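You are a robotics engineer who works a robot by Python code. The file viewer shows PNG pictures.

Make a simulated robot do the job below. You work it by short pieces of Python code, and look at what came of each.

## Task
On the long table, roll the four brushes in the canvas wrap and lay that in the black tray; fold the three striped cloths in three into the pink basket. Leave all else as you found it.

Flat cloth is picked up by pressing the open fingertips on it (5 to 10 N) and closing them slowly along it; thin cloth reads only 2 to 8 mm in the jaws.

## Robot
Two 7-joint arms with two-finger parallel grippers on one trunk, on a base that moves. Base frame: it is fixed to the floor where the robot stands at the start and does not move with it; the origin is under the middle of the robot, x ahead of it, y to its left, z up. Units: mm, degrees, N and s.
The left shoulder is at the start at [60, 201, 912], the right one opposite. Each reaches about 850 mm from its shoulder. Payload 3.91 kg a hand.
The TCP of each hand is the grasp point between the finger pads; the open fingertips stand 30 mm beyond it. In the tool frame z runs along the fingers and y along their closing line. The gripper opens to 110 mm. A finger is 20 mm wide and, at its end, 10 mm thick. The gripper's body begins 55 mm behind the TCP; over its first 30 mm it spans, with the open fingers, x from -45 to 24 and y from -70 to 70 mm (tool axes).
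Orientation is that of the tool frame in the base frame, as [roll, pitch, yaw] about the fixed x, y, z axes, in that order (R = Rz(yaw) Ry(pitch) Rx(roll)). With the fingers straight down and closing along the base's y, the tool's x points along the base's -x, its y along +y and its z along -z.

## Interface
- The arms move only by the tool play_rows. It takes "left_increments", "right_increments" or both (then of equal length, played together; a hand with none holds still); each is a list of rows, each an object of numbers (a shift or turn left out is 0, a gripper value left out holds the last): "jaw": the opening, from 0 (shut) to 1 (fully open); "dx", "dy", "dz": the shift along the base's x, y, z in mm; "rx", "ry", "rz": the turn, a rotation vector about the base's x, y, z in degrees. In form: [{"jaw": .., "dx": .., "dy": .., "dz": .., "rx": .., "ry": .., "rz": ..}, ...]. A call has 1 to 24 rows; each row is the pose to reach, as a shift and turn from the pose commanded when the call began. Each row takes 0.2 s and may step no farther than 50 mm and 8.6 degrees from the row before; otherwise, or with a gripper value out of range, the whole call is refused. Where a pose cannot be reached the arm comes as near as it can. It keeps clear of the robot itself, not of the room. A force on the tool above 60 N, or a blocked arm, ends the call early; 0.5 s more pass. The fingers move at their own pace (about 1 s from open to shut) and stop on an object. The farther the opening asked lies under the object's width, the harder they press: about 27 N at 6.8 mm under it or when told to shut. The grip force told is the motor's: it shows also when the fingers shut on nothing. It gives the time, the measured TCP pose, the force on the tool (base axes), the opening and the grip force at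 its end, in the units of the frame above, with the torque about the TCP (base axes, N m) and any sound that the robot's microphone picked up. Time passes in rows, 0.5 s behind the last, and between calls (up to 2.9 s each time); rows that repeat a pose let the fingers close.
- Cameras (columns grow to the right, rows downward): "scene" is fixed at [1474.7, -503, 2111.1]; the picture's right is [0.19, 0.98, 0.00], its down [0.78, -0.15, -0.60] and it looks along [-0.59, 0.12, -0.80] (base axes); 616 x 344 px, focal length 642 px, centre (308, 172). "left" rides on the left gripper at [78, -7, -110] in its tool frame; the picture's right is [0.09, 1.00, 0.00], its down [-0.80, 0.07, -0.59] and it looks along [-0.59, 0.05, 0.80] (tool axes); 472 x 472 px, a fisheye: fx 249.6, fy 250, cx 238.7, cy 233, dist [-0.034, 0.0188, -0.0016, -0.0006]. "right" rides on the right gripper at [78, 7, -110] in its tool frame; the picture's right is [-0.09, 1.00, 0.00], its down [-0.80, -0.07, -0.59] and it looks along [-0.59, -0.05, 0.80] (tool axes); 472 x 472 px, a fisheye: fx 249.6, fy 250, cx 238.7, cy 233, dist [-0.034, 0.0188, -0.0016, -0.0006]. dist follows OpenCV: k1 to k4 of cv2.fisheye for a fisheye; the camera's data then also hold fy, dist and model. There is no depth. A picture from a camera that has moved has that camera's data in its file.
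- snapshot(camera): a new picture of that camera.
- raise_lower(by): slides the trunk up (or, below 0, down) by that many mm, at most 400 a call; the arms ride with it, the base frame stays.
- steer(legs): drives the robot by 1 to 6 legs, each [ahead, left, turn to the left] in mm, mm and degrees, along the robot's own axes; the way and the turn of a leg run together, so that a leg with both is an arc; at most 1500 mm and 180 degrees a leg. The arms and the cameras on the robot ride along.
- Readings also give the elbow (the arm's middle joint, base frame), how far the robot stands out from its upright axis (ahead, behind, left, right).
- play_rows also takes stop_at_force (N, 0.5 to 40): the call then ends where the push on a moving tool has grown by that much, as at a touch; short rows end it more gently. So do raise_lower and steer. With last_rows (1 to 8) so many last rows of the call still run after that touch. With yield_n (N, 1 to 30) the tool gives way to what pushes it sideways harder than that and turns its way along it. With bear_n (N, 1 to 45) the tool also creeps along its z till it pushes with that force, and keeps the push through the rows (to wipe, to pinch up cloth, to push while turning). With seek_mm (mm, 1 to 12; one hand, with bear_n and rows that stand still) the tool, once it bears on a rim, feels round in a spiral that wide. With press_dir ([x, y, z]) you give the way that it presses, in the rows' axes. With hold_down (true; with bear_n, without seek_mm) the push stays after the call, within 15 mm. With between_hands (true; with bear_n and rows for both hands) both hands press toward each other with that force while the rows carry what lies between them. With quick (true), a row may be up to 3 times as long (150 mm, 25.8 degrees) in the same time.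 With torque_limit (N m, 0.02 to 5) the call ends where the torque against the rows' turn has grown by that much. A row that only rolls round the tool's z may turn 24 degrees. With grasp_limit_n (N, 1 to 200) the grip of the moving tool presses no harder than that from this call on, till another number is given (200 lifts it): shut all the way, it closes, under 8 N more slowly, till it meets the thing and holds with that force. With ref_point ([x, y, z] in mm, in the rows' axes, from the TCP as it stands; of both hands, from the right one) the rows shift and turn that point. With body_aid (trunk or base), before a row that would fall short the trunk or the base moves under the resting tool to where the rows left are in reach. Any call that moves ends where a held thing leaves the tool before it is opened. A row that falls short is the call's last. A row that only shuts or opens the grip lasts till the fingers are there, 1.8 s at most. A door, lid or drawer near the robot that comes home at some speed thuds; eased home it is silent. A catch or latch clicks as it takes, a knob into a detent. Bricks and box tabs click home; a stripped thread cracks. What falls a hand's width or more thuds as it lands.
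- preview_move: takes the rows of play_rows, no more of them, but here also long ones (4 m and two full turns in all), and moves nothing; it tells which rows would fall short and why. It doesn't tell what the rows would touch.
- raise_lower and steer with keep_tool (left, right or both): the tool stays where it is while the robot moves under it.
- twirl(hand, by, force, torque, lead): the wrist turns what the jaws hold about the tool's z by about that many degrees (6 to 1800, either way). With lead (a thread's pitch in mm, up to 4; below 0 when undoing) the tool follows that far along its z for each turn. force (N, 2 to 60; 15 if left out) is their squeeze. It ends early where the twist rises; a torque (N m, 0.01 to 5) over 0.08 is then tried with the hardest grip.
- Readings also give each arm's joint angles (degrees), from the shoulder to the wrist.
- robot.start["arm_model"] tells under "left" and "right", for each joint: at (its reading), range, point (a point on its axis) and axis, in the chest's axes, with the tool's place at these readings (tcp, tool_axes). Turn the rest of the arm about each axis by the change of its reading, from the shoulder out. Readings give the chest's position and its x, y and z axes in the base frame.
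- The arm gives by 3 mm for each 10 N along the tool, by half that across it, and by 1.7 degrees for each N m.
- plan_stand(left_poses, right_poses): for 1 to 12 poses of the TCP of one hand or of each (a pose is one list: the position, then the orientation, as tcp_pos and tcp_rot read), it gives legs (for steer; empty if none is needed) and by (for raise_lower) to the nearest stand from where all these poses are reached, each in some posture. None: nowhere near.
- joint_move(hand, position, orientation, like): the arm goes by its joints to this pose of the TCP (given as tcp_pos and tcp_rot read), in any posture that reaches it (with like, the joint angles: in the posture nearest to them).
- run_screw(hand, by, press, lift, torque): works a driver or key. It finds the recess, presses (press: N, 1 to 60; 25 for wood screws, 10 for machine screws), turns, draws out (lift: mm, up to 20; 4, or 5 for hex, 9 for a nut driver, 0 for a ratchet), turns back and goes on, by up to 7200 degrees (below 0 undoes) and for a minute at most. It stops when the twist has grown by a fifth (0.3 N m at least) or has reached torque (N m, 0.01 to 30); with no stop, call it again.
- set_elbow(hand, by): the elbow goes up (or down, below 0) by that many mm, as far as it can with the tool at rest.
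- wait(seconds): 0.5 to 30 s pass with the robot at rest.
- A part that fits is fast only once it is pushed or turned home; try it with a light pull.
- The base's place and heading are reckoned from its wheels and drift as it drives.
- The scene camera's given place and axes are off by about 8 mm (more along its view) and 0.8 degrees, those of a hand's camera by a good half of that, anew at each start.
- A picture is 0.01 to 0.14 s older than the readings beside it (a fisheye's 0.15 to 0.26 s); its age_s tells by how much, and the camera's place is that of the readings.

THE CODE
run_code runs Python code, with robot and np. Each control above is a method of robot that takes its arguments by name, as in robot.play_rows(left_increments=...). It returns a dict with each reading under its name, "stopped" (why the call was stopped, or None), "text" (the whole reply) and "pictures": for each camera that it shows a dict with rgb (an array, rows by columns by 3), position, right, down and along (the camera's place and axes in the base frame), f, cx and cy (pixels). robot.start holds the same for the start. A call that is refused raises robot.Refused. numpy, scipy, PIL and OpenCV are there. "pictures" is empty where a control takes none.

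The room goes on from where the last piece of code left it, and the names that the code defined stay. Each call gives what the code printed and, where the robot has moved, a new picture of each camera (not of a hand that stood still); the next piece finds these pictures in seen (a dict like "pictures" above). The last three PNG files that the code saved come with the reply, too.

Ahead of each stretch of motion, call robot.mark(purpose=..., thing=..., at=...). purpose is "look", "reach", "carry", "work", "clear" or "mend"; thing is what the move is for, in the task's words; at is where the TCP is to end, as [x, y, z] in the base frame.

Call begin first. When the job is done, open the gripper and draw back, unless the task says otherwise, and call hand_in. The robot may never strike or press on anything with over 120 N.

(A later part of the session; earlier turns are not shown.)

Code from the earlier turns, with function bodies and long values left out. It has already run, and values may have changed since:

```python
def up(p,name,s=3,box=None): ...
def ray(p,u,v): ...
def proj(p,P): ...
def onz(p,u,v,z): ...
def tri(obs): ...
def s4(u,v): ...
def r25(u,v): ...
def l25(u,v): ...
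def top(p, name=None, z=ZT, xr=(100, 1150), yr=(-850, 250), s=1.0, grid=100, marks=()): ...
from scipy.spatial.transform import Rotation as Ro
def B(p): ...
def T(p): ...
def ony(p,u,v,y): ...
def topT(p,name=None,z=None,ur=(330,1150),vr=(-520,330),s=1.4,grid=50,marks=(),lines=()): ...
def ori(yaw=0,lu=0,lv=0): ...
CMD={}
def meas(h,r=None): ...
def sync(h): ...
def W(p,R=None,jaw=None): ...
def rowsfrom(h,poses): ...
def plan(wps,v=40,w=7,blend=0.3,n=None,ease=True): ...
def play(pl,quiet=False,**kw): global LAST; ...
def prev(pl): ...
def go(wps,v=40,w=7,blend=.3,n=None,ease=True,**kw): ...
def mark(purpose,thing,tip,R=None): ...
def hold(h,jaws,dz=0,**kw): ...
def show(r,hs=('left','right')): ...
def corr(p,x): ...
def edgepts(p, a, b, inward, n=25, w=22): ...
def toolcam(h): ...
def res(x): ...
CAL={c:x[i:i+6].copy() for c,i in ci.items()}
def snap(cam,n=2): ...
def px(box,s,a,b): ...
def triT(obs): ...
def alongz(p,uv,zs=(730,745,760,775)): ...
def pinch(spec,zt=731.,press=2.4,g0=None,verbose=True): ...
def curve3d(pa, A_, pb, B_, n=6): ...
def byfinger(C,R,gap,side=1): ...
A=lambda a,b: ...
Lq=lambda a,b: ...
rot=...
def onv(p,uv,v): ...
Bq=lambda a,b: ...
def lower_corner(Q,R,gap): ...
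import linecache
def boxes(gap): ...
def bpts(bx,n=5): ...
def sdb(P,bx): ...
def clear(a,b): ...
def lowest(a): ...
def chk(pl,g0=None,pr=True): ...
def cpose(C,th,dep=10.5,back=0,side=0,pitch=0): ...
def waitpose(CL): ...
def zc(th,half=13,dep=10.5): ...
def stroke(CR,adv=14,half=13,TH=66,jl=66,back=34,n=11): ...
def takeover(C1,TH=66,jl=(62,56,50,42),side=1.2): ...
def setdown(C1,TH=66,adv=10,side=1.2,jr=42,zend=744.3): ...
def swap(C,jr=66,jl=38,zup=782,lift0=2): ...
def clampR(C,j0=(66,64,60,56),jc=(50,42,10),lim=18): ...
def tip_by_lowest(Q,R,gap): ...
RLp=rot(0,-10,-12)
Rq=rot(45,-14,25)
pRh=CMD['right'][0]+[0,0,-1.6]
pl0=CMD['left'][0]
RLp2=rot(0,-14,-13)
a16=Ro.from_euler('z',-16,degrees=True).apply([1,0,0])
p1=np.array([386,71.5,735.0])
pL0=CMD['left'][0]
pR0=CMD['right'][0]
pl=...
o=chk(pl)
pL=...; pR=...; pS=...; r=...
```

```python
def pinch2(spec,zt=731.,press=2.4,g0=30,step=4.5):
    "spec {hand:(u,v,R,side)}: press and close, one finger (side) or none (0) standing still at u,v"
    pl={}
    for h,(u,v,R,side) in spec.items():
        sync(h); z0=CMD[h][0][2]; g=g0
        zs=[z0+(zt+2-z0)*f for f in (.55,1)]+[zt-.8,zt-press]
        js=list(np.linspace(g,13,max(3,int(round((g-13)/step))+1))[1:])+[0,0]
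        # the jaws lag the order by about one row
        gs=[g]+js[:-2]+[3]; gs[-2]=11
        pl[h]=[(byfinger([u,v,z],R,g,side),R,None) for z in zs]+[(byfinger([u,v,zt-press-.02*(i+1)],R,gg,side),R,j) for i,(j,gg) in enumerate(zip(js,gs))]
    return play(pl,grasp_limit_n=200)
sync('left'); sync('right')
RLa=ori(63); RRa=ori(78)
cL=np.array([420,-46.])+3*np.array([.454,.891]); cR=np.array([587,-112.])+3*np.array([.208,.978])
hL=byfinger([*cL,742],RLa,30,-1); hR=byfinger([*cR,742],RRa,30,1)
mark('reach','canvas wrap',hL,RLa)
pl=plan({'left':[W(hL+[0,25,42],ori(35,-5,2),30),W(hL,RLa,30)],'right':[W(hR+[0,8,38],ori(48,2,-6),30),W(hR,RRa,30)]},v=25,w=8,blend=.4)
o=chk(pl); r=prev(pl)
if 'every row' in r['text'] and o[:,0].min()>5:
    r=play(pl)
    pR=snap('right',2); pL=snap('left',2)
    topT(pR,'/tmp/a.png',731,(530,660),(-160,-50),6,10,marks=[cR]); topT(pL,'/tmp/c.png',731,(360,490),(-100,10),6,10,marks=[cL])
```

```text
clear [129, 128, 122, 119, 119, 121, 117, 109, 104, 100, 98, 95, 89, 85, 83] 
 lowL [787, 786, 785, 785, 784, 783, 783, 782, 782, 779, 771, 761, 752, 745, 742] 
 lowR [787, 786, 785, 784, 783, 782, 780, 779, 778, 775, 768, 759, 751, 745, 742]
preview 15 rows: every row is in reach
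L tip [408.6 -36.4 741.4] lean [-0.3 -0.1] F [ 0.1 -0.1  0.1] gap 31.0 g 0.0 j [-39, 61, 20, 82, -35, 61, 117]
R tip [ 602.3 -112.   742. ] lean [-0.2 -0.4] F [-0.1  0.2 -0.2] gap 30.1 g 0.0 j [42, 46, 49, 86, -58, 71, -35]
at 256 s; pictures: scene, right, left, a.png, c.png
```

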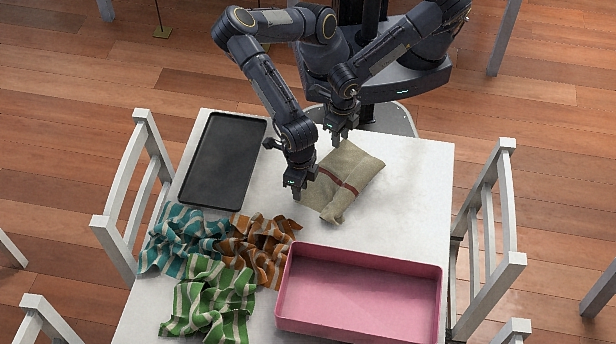

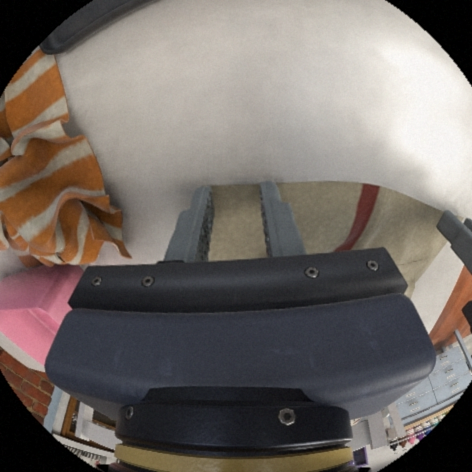

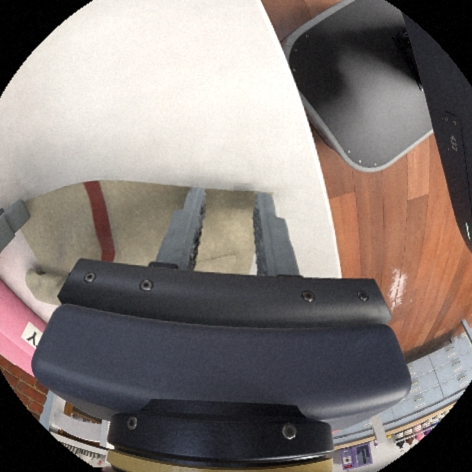

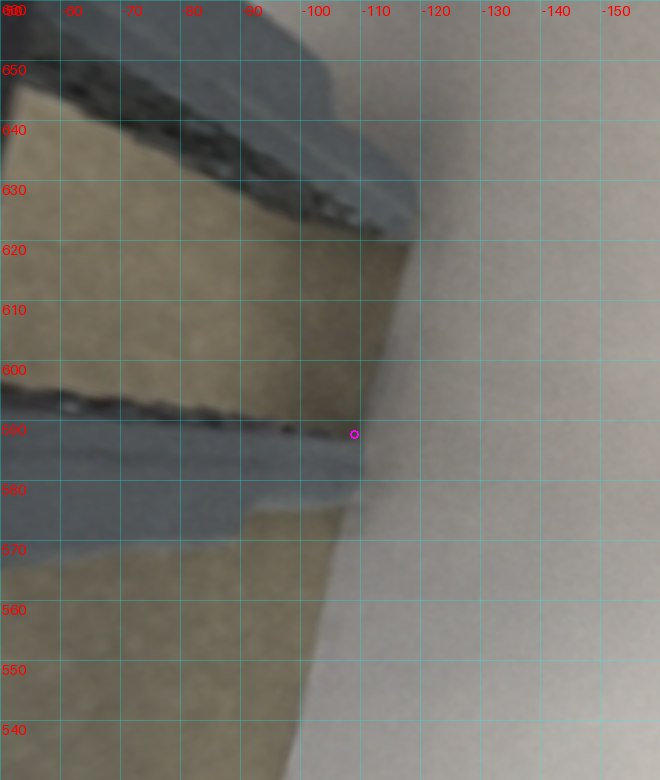

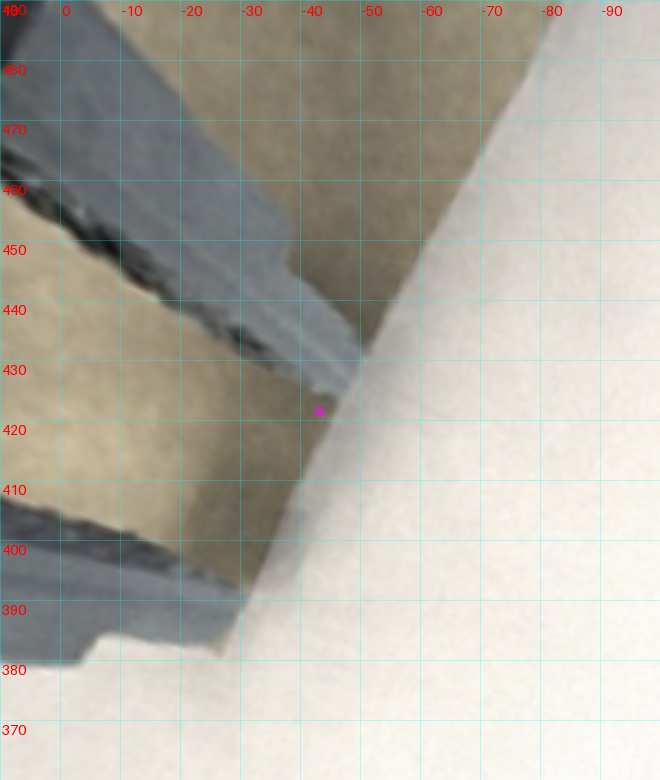

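```python
cR=cR+[0,1.5]; cL=cL+[.3,.8]
r=pinch2({'left':(*cL,RLa,-1),'right':(*cR,RRa,1)})
pR=snap('right',1); pL=snap('left',1); pS=snap('scene',2)
up(pR,'/tmp/a.png',4,(130,120,380,280)); up(pL,'/tmp/c.png',4,(90,120,340,280)); up(pS,'/tmp/s.png',6,(270,100,400,235))
```

```text
L tip [419.7 -41.6 731. ] lean [ 0.2 -0. ] F [-1.1  0.2  4.7] gap 2.2 g 2.7 j [-38, 64, 21, 78, -36, 62, 116]
R tip [ 590.  -107.5  731.2] lean [-0.3 -0.1] F [1.  0.7 4.3] gap 1.6 g 27.0 j [42, 46, 48, 89, -58, 69, -32]
at 259 s; pictures: scene, right, left, a.png, c.png, s.png
```

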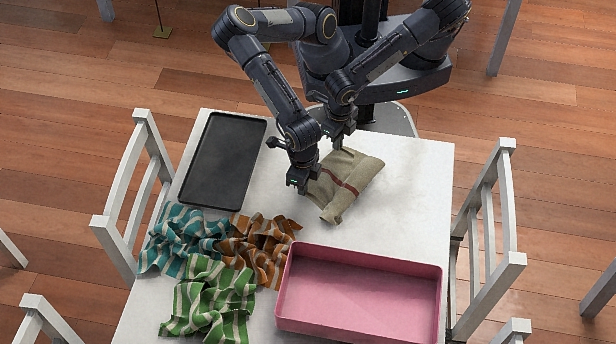

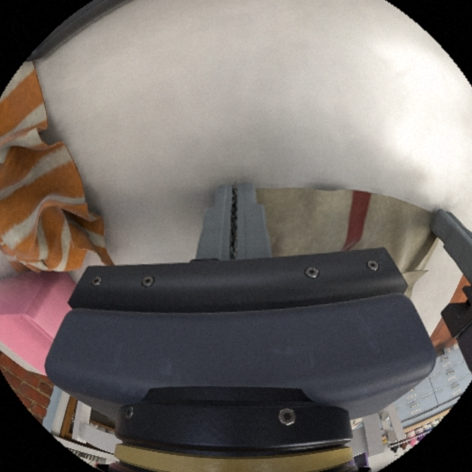

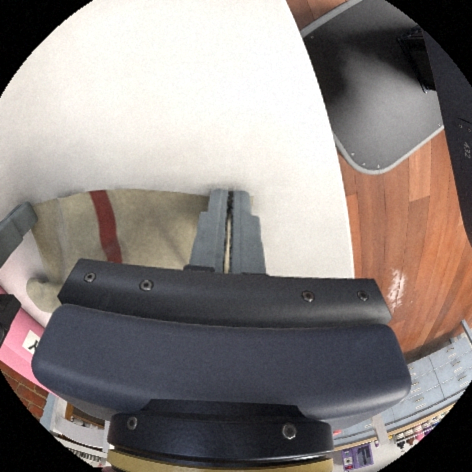

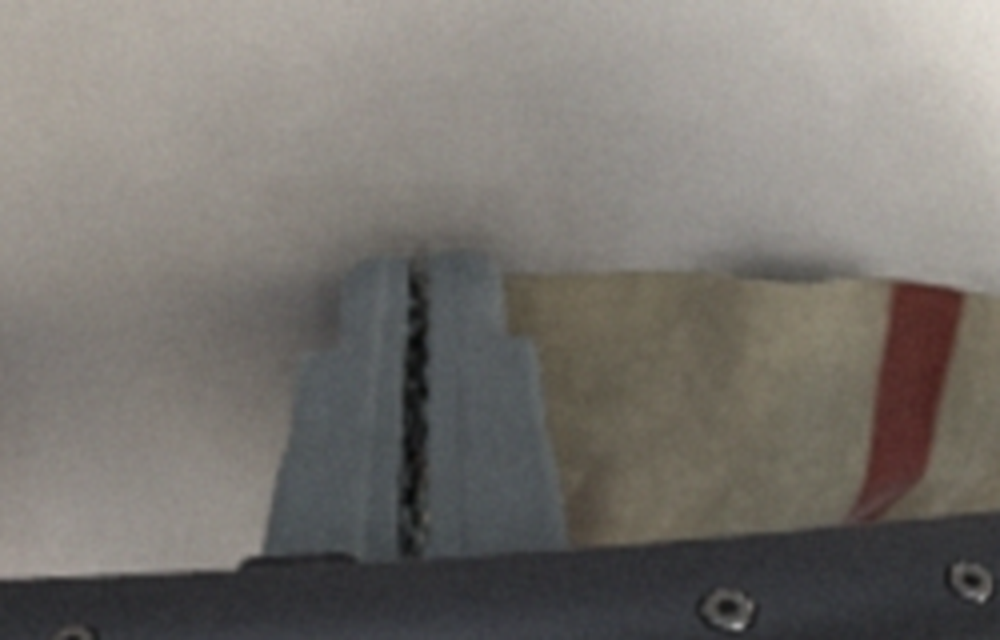

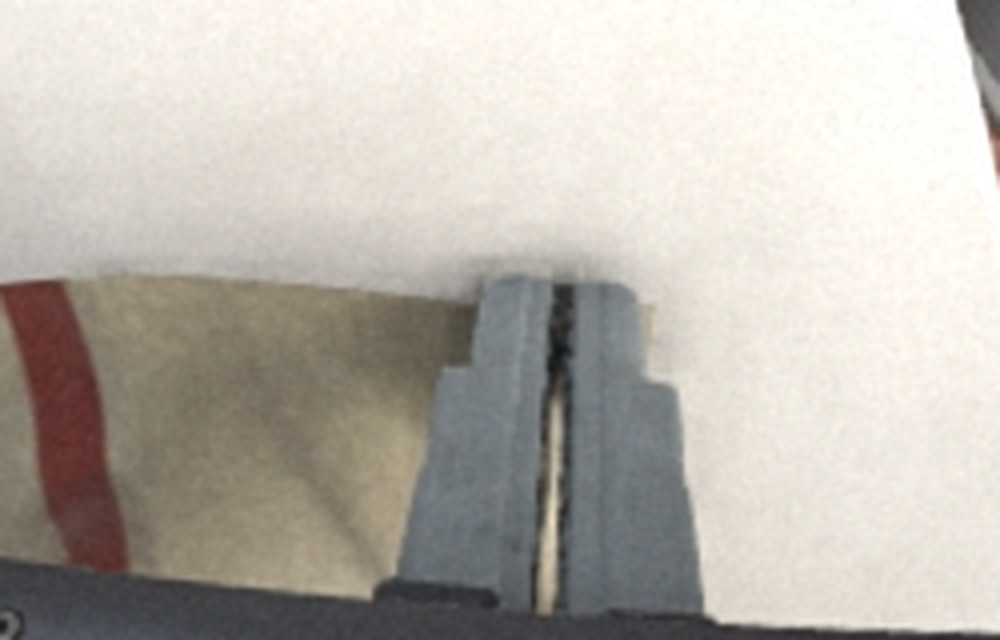

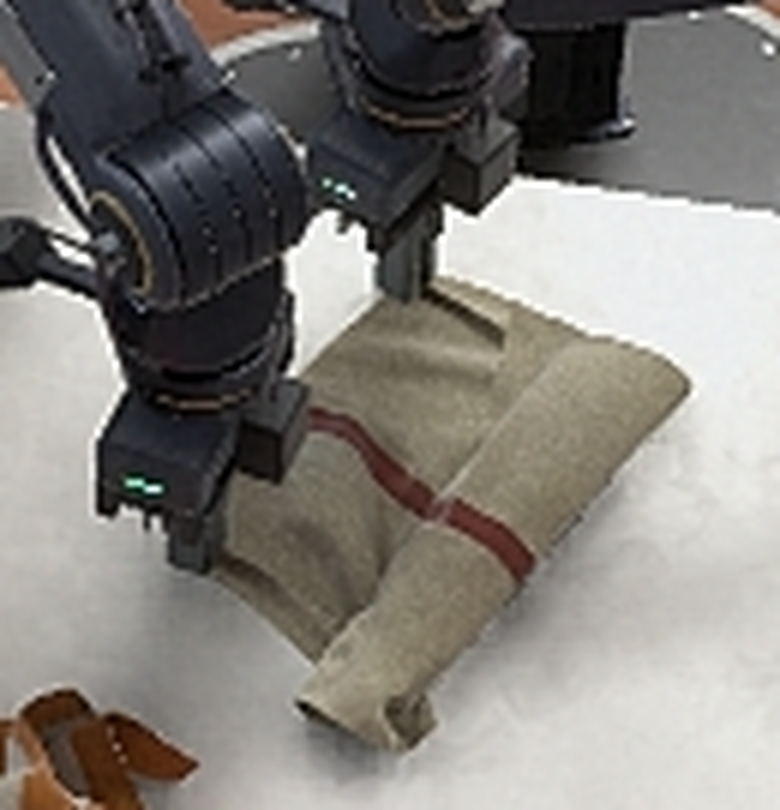

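```python
YW=-22; aa=Ro.from_euler('z',YW,degrees=True).apply([1,0,0]); ee=np.cross([0,0,1],aa); d=-ee
O=np.array([447,43,731.])
def sp(t,s,z): return O+t*aa+s*ee+[0,0,z]
def lean(l,yaw=68): return Ro.from_rotvec(-l*aa,degrees=True)*ori(yaw)
sync('left'); sync('right')
path=[(-.99,14,0),(-.90,38,4),(-.57,70,14),(0,85,25),(.38,76,32),(.60,60,38)]
def wl(k,t0,yaw0):
    o=[]
    for i,(s,z,l) in enumerate(path):
        f=(i+1)/len(path); o.append(W(sp(t0+15*min(1,1.3*f),s*k*(1.07 if i==0 else 1),z*k/82),lean(l,yaw0+(68-yaw0)*min(1,2*f)),0))
    return o
mark('work','canvas wrap',sp(21,66,29),lean(44))
pl=plan({'left':wl(82,6.4,63),'right':wl(76,188,78)},v=15,w=6,blend=.2)
o=chk(pl); r=prev(pl)
if 'every row' in r['text'] and o[:,0].min()>5:
    r=play(pl); print(T(r['left_elbow']).round())
    pR=snap('right',1); pL=snap('left',1); pS=snap('scene',3)
    up(pR,'/tmp/a.png',3,(130,60,460,280)); up(pL,'/tmp/c.png',3,(10,60,340,280)); up(pS,'/tmp/s.png',6,(290,110,420,235))
```

```text
clear [57, 58, 59, 60, 60, 61, 62, 62, 62, 62, 62, 62, 62, 62, 62] 
 lowL [738, 751, 763, 774, 784, 794, 801, 804, 808, 811, 807, 803, 795, 788, 785] 
 lowR [738, 750, 760, 770, 780, 789, 795, 799, 802, 805, 801, 797, 790, 784, 780]
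preview 15 rows: right hand would fall short: row 14, 15 (row 14: joint 6 at its end (1 is at the shoulder); short by 8.0 mm and 2.0 degrees; no clear posture reaches the last pose from here; it does with the base 100.0 mm ahead and 0.0 to the left; it does with the tool turned by [22.0, -21.0, 0.0] degrees about the base axes; with body_aid the robot looks for a place from which the rows are in reach)
at 259 s; pictures: scene
```

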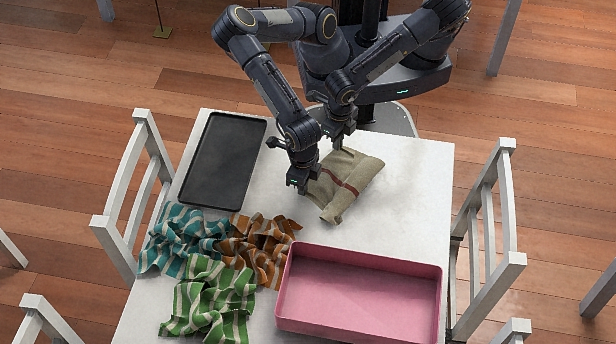

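```python
def lean2(l,tb,yaw=68): return Ro.from_rotvec(-tb*ee,degrees=True)*lean(l,yaw)
def wl(k,t0,yaw0,ls,tb,path):
    o=[]
    for i,(s,z,l) in enumerate(path):
        f=min(1,(i+1)/6); o.append(W(sp(t0+15*min(1,1.3*f),s*k*(1.07 if i==0 else 1),z*k/82),lean2(l*ls,tb*f,yaw0+(68-yaw0)*min(1,2*f)),0))
    return o
full=path+[(.76,45,42),(.84,28,45)]
for ls,tb in [(.8,14),(.7,12),(.6,10),(.5,10)]:
    pl=plan({'left':wl(82,6.4,63,1,tb-2,full),'right':wl(76,188,78,ls,tb,full)},v=15,w=6,blend=.2)
    r=prev(pl)
    if 'every row' in r['text']: break
print(ls,tb)
o=chk(pl)
pl=plan({'left':wl(82,6.4,63,1,tb-2,path),'right':wl(76,188,78,ls,tb,path)},v=15,w=6,blend=.2)
if 'every row' in r['text'] and o[:,0].min()>5:
    r=play(pl); print(T(r['left_elbow']).round())
    pR=snap('right',1); pL=snap('left',1); pS=snap('scene',3)
    up(pR,'/tmp/a.png',3,(130,60,460,280)); up(pL,'/tmp/c.png',3,(10,60,340,280)); up(pS,'/tmp/s.png',6,(290,110,420,235))
```

```text
preview 17 rows: every row is in reach
0.8 14
clear [56, 57, 57, 57, 57, 58, 57, 57, 56, 55, 55, 54, 53, 52, 53, 53, 53] 
 lowL [739, 751, 764, 775, 785, 795, 800, 804, 808, 808, 804, 797, 787, 776, 764, 755, 750] 
 lowR [738, 750, 761, 771, 781, 790, 795, 799, 803, 803, 798, 793, 783, 773, 762, 753, 749]
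L tip [485.2  81.4 789.3] lean [ 5.8 39.2] F [-3.6 -0.2  0.9] gap 2.2 g 3.3 j [2, 62, 40, 73, -16, 64, 78]
R tip [651.2   9.2 784.7] lean [ 0.1 33.3] F [-0.3  0.1 -0.5] gap 1.6 g 26.7 j [-1, 69, 30, 42, -71, 106, -19]
[ 239.  376. 1058.]
at 264 s; pictures: scene, right, left, a.png, c.png, s.png
```

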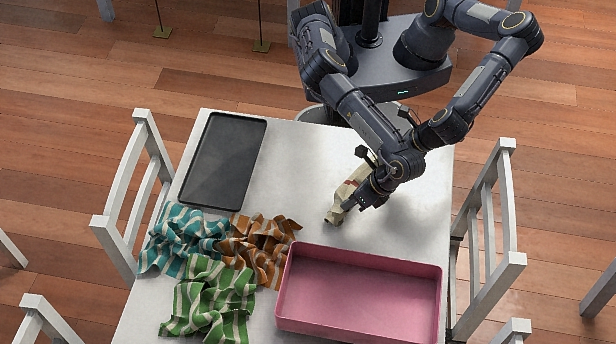

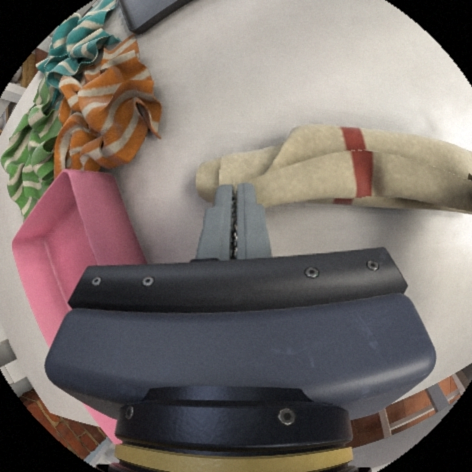

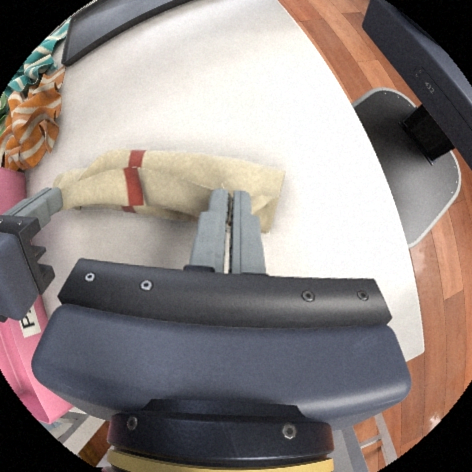

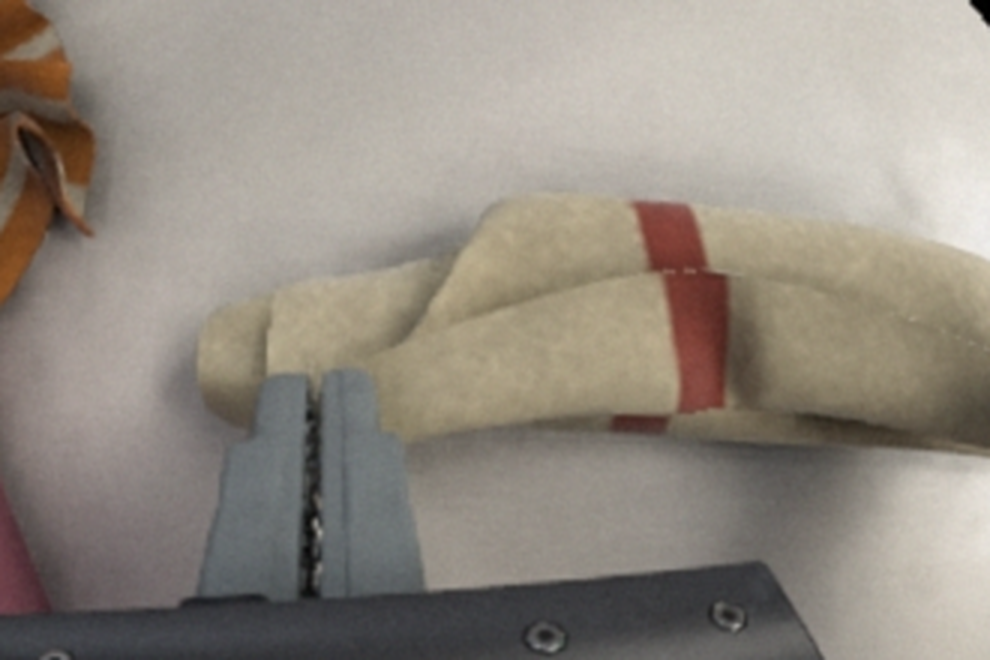

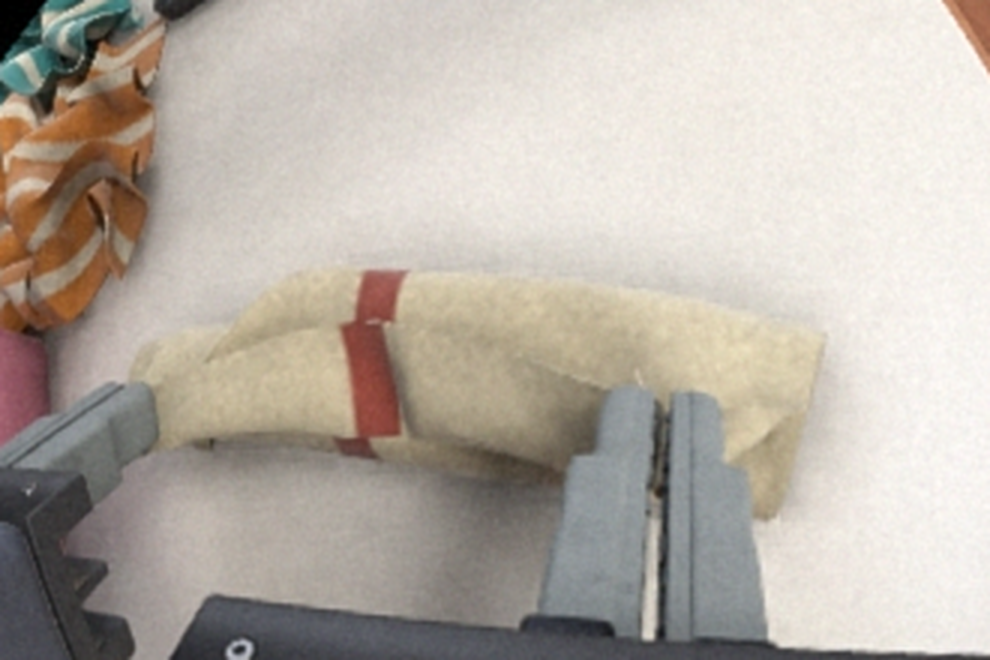

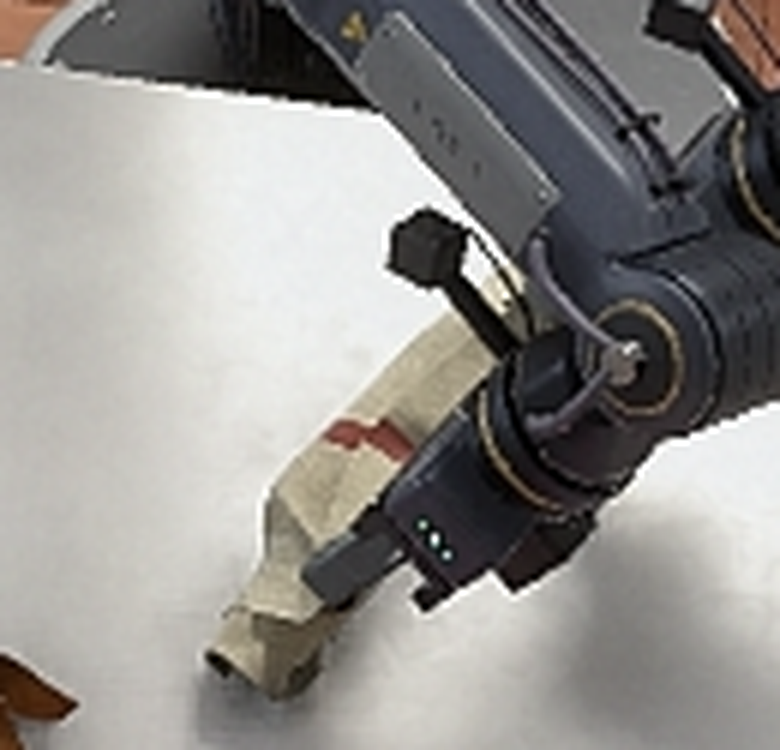

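```python
p2=path+[(.78,46,42),(.96,30,45),(1.04,18,46)]
pl=plan({'left':wl(82,6.4,63,1,12,p2)[6:],'right':wl(76,188,78,.8,14,p2)[6:]},v=12,w=6,blend=.2)
o=chk(pl); r=prev(pl)
if 'every row' in r['text'] and o[:,0].min()>5:
    r=play(pl); print(T(r['left_elbow']).round())
    pR=snap('right',1); pL=snap('left',1); pS=snap('scene',3)
    up(pR,'/tmp/a.png',3,(130,60,460,280)); up(pL,'/tmp/c.png',3,(10,60,340,280)); up(pS,'/tmp/s.png',6,(290,110,420,235))
```

```text
clear [52, 52, 53, 53, 53, 53, 53] 
 lowL [779, 772, 764, 757, 749, 743, 740] 
 lowR [775, 769, 762, 755, 748, 742, 739]
preview 7 rows: every row is in reach
L tip [498.9 114.2 747.2] lean [10.9 46.4] F [-4.5  0.1  1.2] gap 2.2 g 3.2 j [7, 71, 41, 65, -13, 70, 68]
R tip [664.2  40.5 745.3] lean [ 3.5 38.8] F [-0.1  0.3 -0.1] gap 1.6 g 26.9 j [-10, 89, 24, 8, -75, 112, -33]
[ 252.  394. 1003.]
at 266 s; pictures: scene, right, left, a.png, c.png, s.png
```

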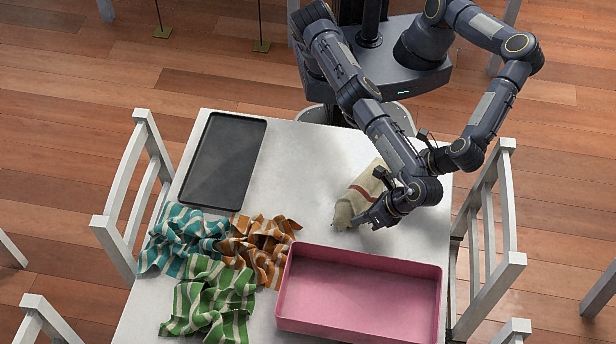

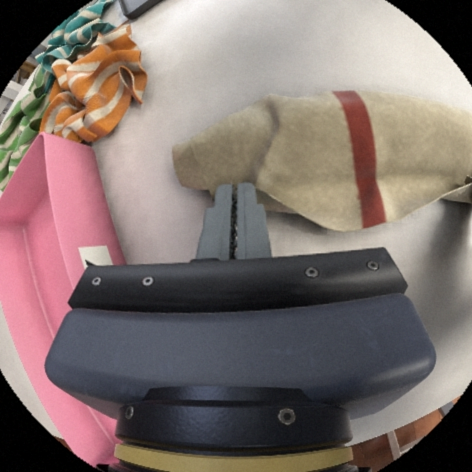

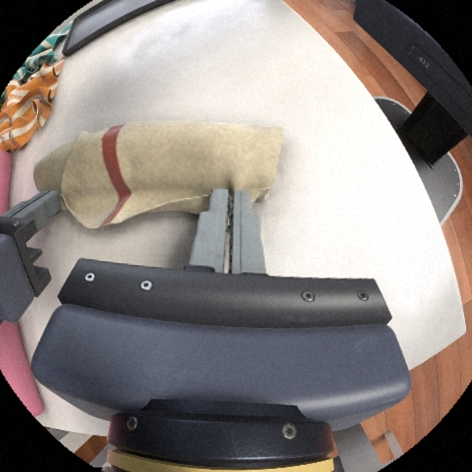

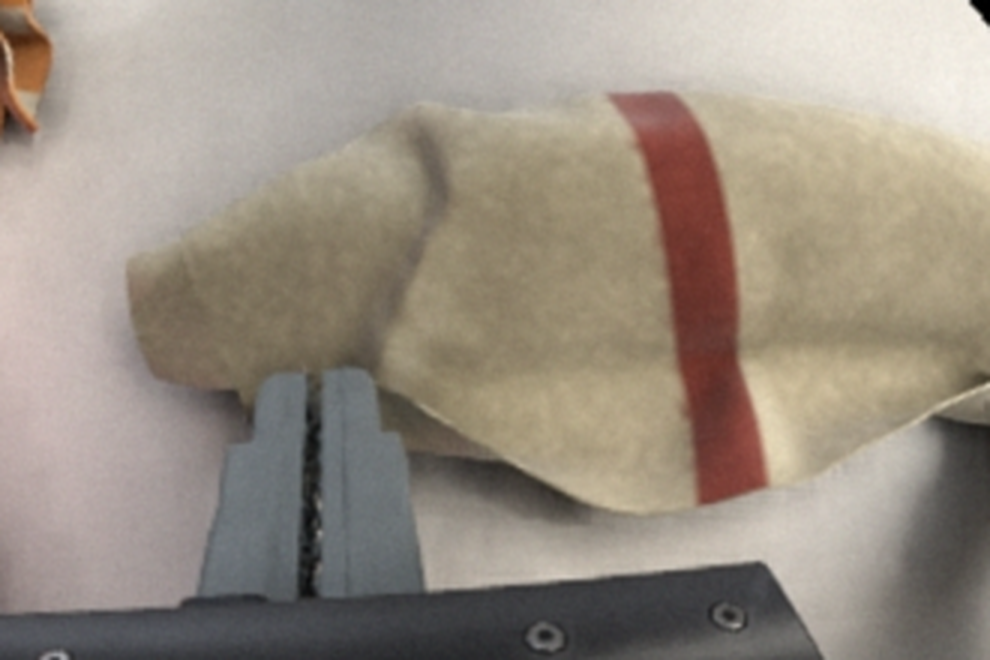

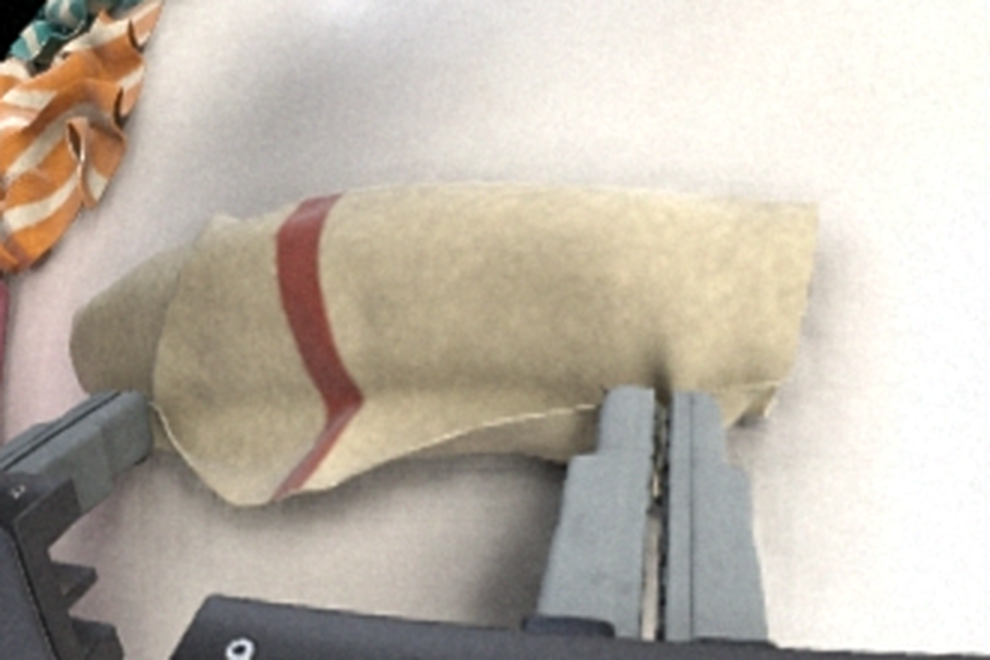

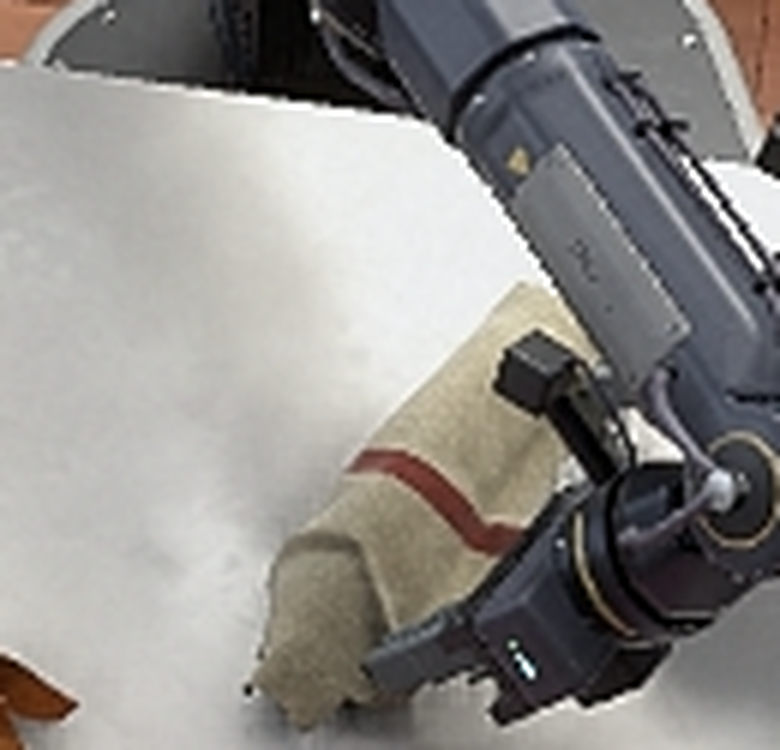

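```python
sync('left'); sync('right')
pL0,RL0=CMD['left']; pR0,RR0=CMD['right']
mark('clear','canvas wrap',[430,190,830])
r=play({'left':[(pL0,RL0,20)],'right':[(pR0,RR0,20)]},quiet=True)
pl=plan({'left':[W(pL0+[0,6,18],RL0,24),W(pL0+[-20,25,55],lean2(30,12,55),30),W([420,170,830],ori(25,-6,10),30),W([400,190,840],ori(0,-5,0),30)],
         'right':[W(pR0+[0,2,18],lean2(31,14),24),W(pR0+[-25,-5,52],lean2(16,8,45),45),W([600,28,805],ori(8,0,3),70),W([570,35,800],ori(-23),80)]},v=28,w=8,blend=.3)
o=chk(pl); r=prev(pl)
if 'every row' in r['text'] and o[:,0].min()>5:
    mark('reach','canvas wrap',[565,35,735],ori(-23))
    r=play(pl)
    pR=snap('right',3); pS=snap('scene',4)
    topT(pR,'/tmp/a.png',745,(420,700),(-50,150),3.6,10); up(pS,'/tmp/s.png',6,(310,120,440,245))
```

```text
clear [53, 58, 64, 69, 76, 82, 87, 95, 103, 99, 86, 77, 73, 75, 77] 
 lowL [748, 762, 772, 783, 792, 798, 805, 812, 819, 825, 828, 832, 835, 838, 839] 
 lowR [747, 760, 770, 780, 788, 791, 793, 796, 799, 802, 802, 801, 801, 800, 800]
preview 15 rows: every row is in reach
L tip [400.2 189.7 839.7] lean [-4.4  0.1] F [ 0.5 -0.1  0. ] gap 29.1 g 0.1 j [0, 37, 42, 98, -45, 70, 38]
R tip [570.1  34.8 799.3] lean [ 0.5 -0. ] F [ 0.1  0.4 -0.2] gap 80.6 g 0.0 j [13, 44, 36, 80, -45, 74, 76]
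at 272 s; pictures: scene, right, left, a.png, s.png
```

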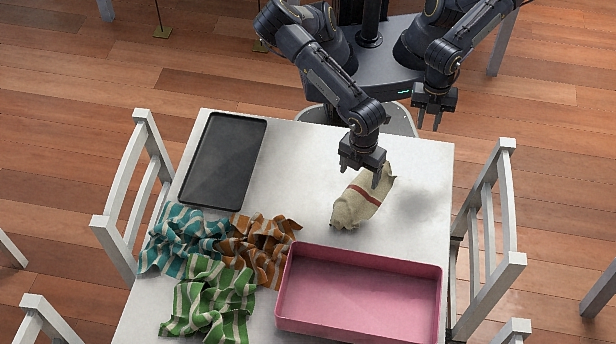

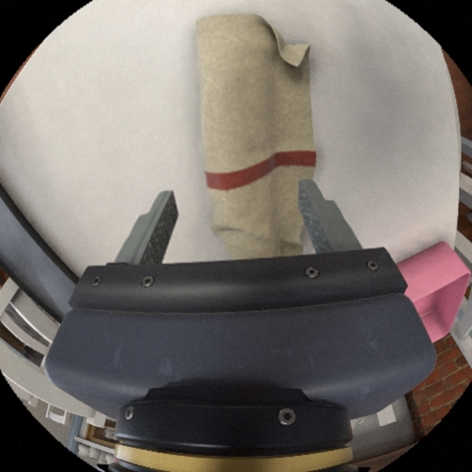

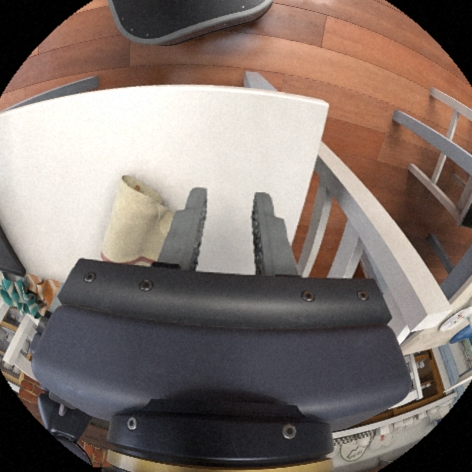

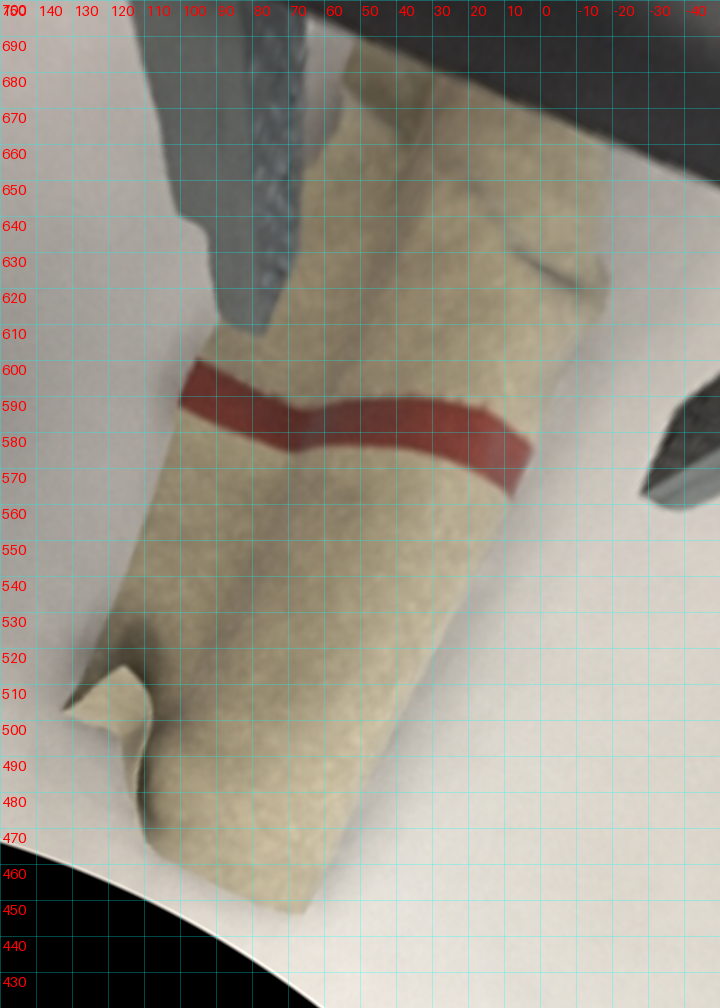

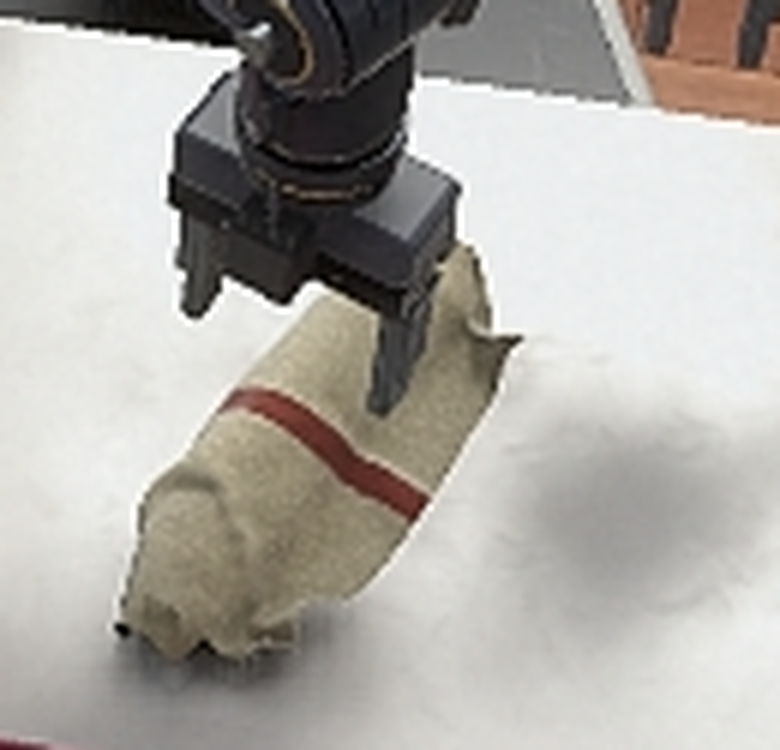

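```python
sync('right'); Rg=ori(-24); pg=np.array([561,42,735.])
carry=[W(pg+[0,0,22],Rg),W(pg+[-6,-35,70],ori(-21)),W([535,-200,822],ori(-9,0,8)),W([520,-352,795],ori(0,0,24)),W([520,-356,768],ori(0,0,27)),W([520,-347,753],ori(0,0,25)),W([520,-334,743.5],ori(0,0,14)),W([520,-325,738.8],ori(0,0,0))]
pl0=plan({'right':[W(pg+[0,0,35],Rg,78),W(pg,Rg,72)]},v=18)
sv=CMD['right']; CMD['right']=(pg,Rg)
pa=plan({'right':carry[:4]},v=38,w=6,blend=.3); CMD['right']=(carry[3][0],carry[3][1]); pb=plan({'right':carry[4:]},v=12,w=6,blend=.2); CMD['right']=sv
pl1={'right':pa['right']+pb['right']}
r=prev({'right':pl0['right']+pl1['right']}); print(len(pl1['right']))
if 'every row' in r['text']:
    r=play(pl0,grasp_limit_n=200)
    if abs(r['right_force'][2])<3:
        r=play({'right':[(pg,Rg,j) for j in (58,44,12)]},grasp_limit_n=9)
        if 18<r['right_finger_gap']<48:
            mark('carry','canvas wrap',carry[-1][0],carry[-1][1])
            r=play(pl1)
            pR=corr(r['pictures']['right'],CAL['right']) if 'right' in r['pictures'] else None
            if not r['stopped']:
                p,R=CMD['right']; mark('clear','canvas wrap',p+[0,0,70],R)
                r=play({'right':[(p,R,44),(p+[0,0,2],R,52)]},grasp_limit_n=200)
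                r=go({'right':[W(p+[0,0,30],R,56),W(p+[10,0,85],R,56)]},v=25)
pS=snap('scene',3); pR=snap('right',2)
up(pS,'/tmp/s.png',6,(160,90,290,225)); up(pR,'/tmp/r.png',3,(80,0,400,290))
```

```text
preview 30 rows: every row is in reach
24
L tip [400.2 189.7 839.9] lean [-4.4  0.1] F [ 0.3 -0.2  0. ] gap 29.1 g 0.1 j [0, 37, 42, 97, -45, 70, 38]
R tip [560.   42.2 735.2] lean [-0.4 -0. ] F [-0.2  0.2 -0.6] gap 71.7 g 0.2 j [14, 49, 33, 85, -50, 65, 83]
L tip [400.2 189.7 839.8] lean [-4.4  0.1] F [ 0.3 -0.3  0.1] gap 29.1 g 0.0 j [0, 37, 42, 97, -45, 70, 38]
R tip [560.4  41.7 736.1] lean [-0.2 -0.1] F [-0.3  0.3 -0.2] gap 26.2 g 7.0 j [14, 49, 32, 85, -49, 65, 82]
L tip [400.4 189.1 839.8] lean [-4.4  0.1] F [ 0.3 -0.1  0.1] gap 29.1 g 0.0 j [0, 38, 42, 97, -45, 70, 38]
R tip [ 518.9 -348.8  756.6] lean [ 0.1 24.7] F [ 0.   0.  -0.4] gap 11.8 g 0.1 j [50, 24, 27, 104, -64, 62, 33]
  | stopped in row 19 (right hand): the held thing left the tool; the commanded pose is now the measured one
at 282 s; pictures: scene, right, s.png, r.png
```

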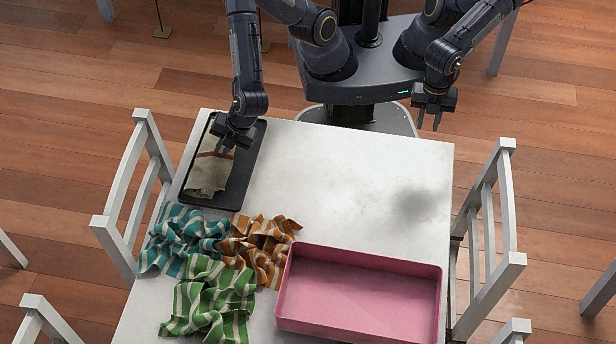

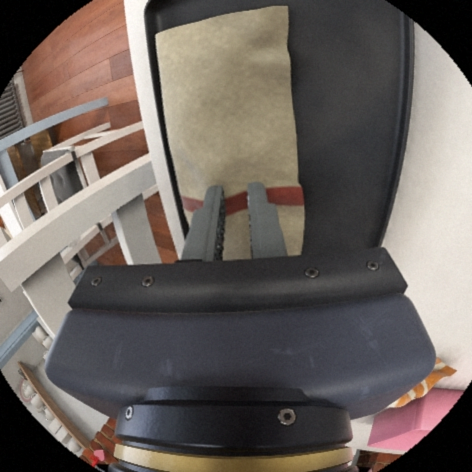

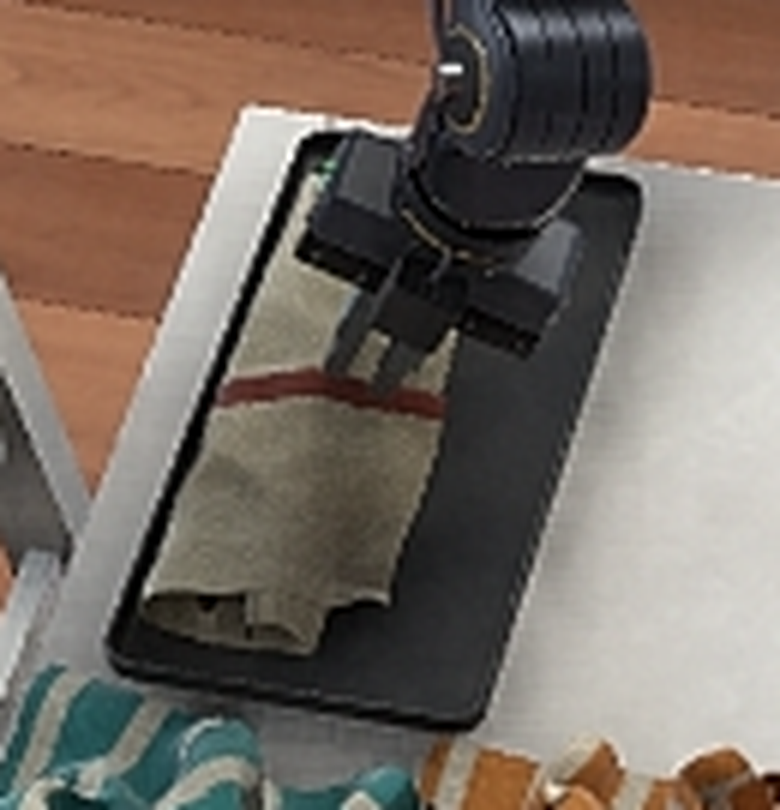

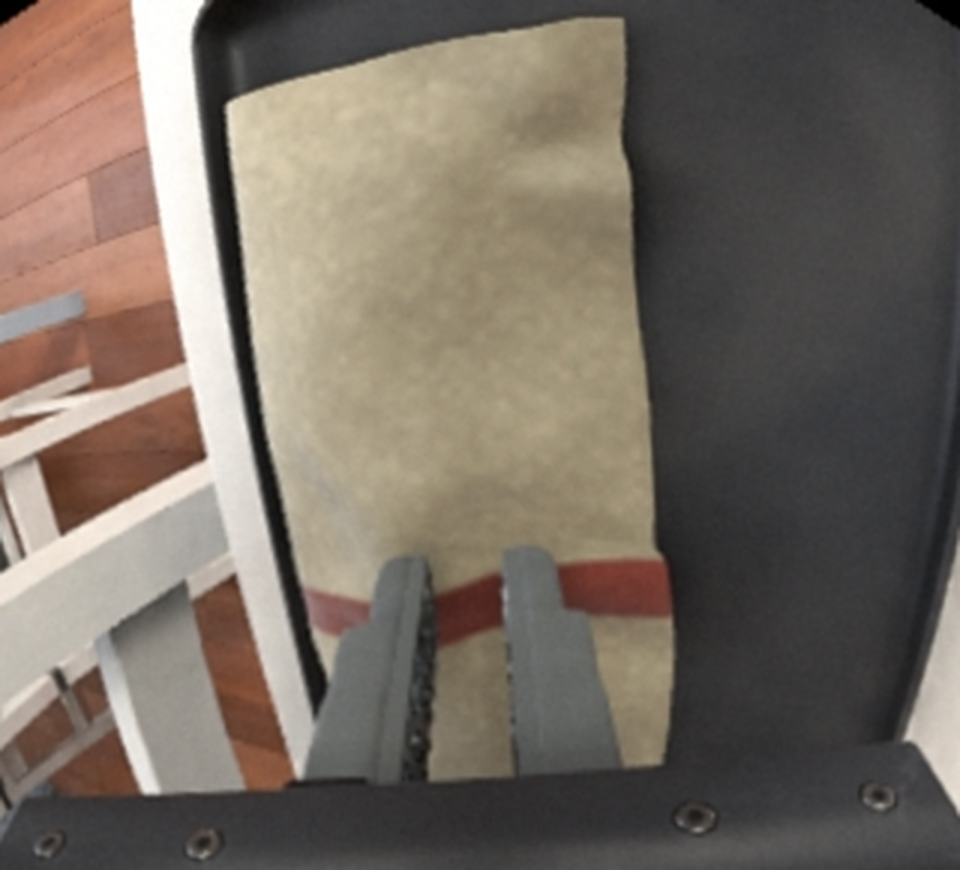

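```python
pS=snap('scene',16); pR=snap('right',6)
im=(255*(pS['rgb']/255.)**.65).astype(np.uint8); up(im,'/tmp/s.png',16,(176,165,236,210))
topT(pR,'/tmp/a.png',742,(360,640),(-440,-240),3.6,10)
ps=dict(pS); ps['rgb']=im; topT(ps,'/tmp/b.png',740,(350,710),(-450,-230),3,20)
```

```text
at 282 s; pictures: s.png, a.png, b.png
```

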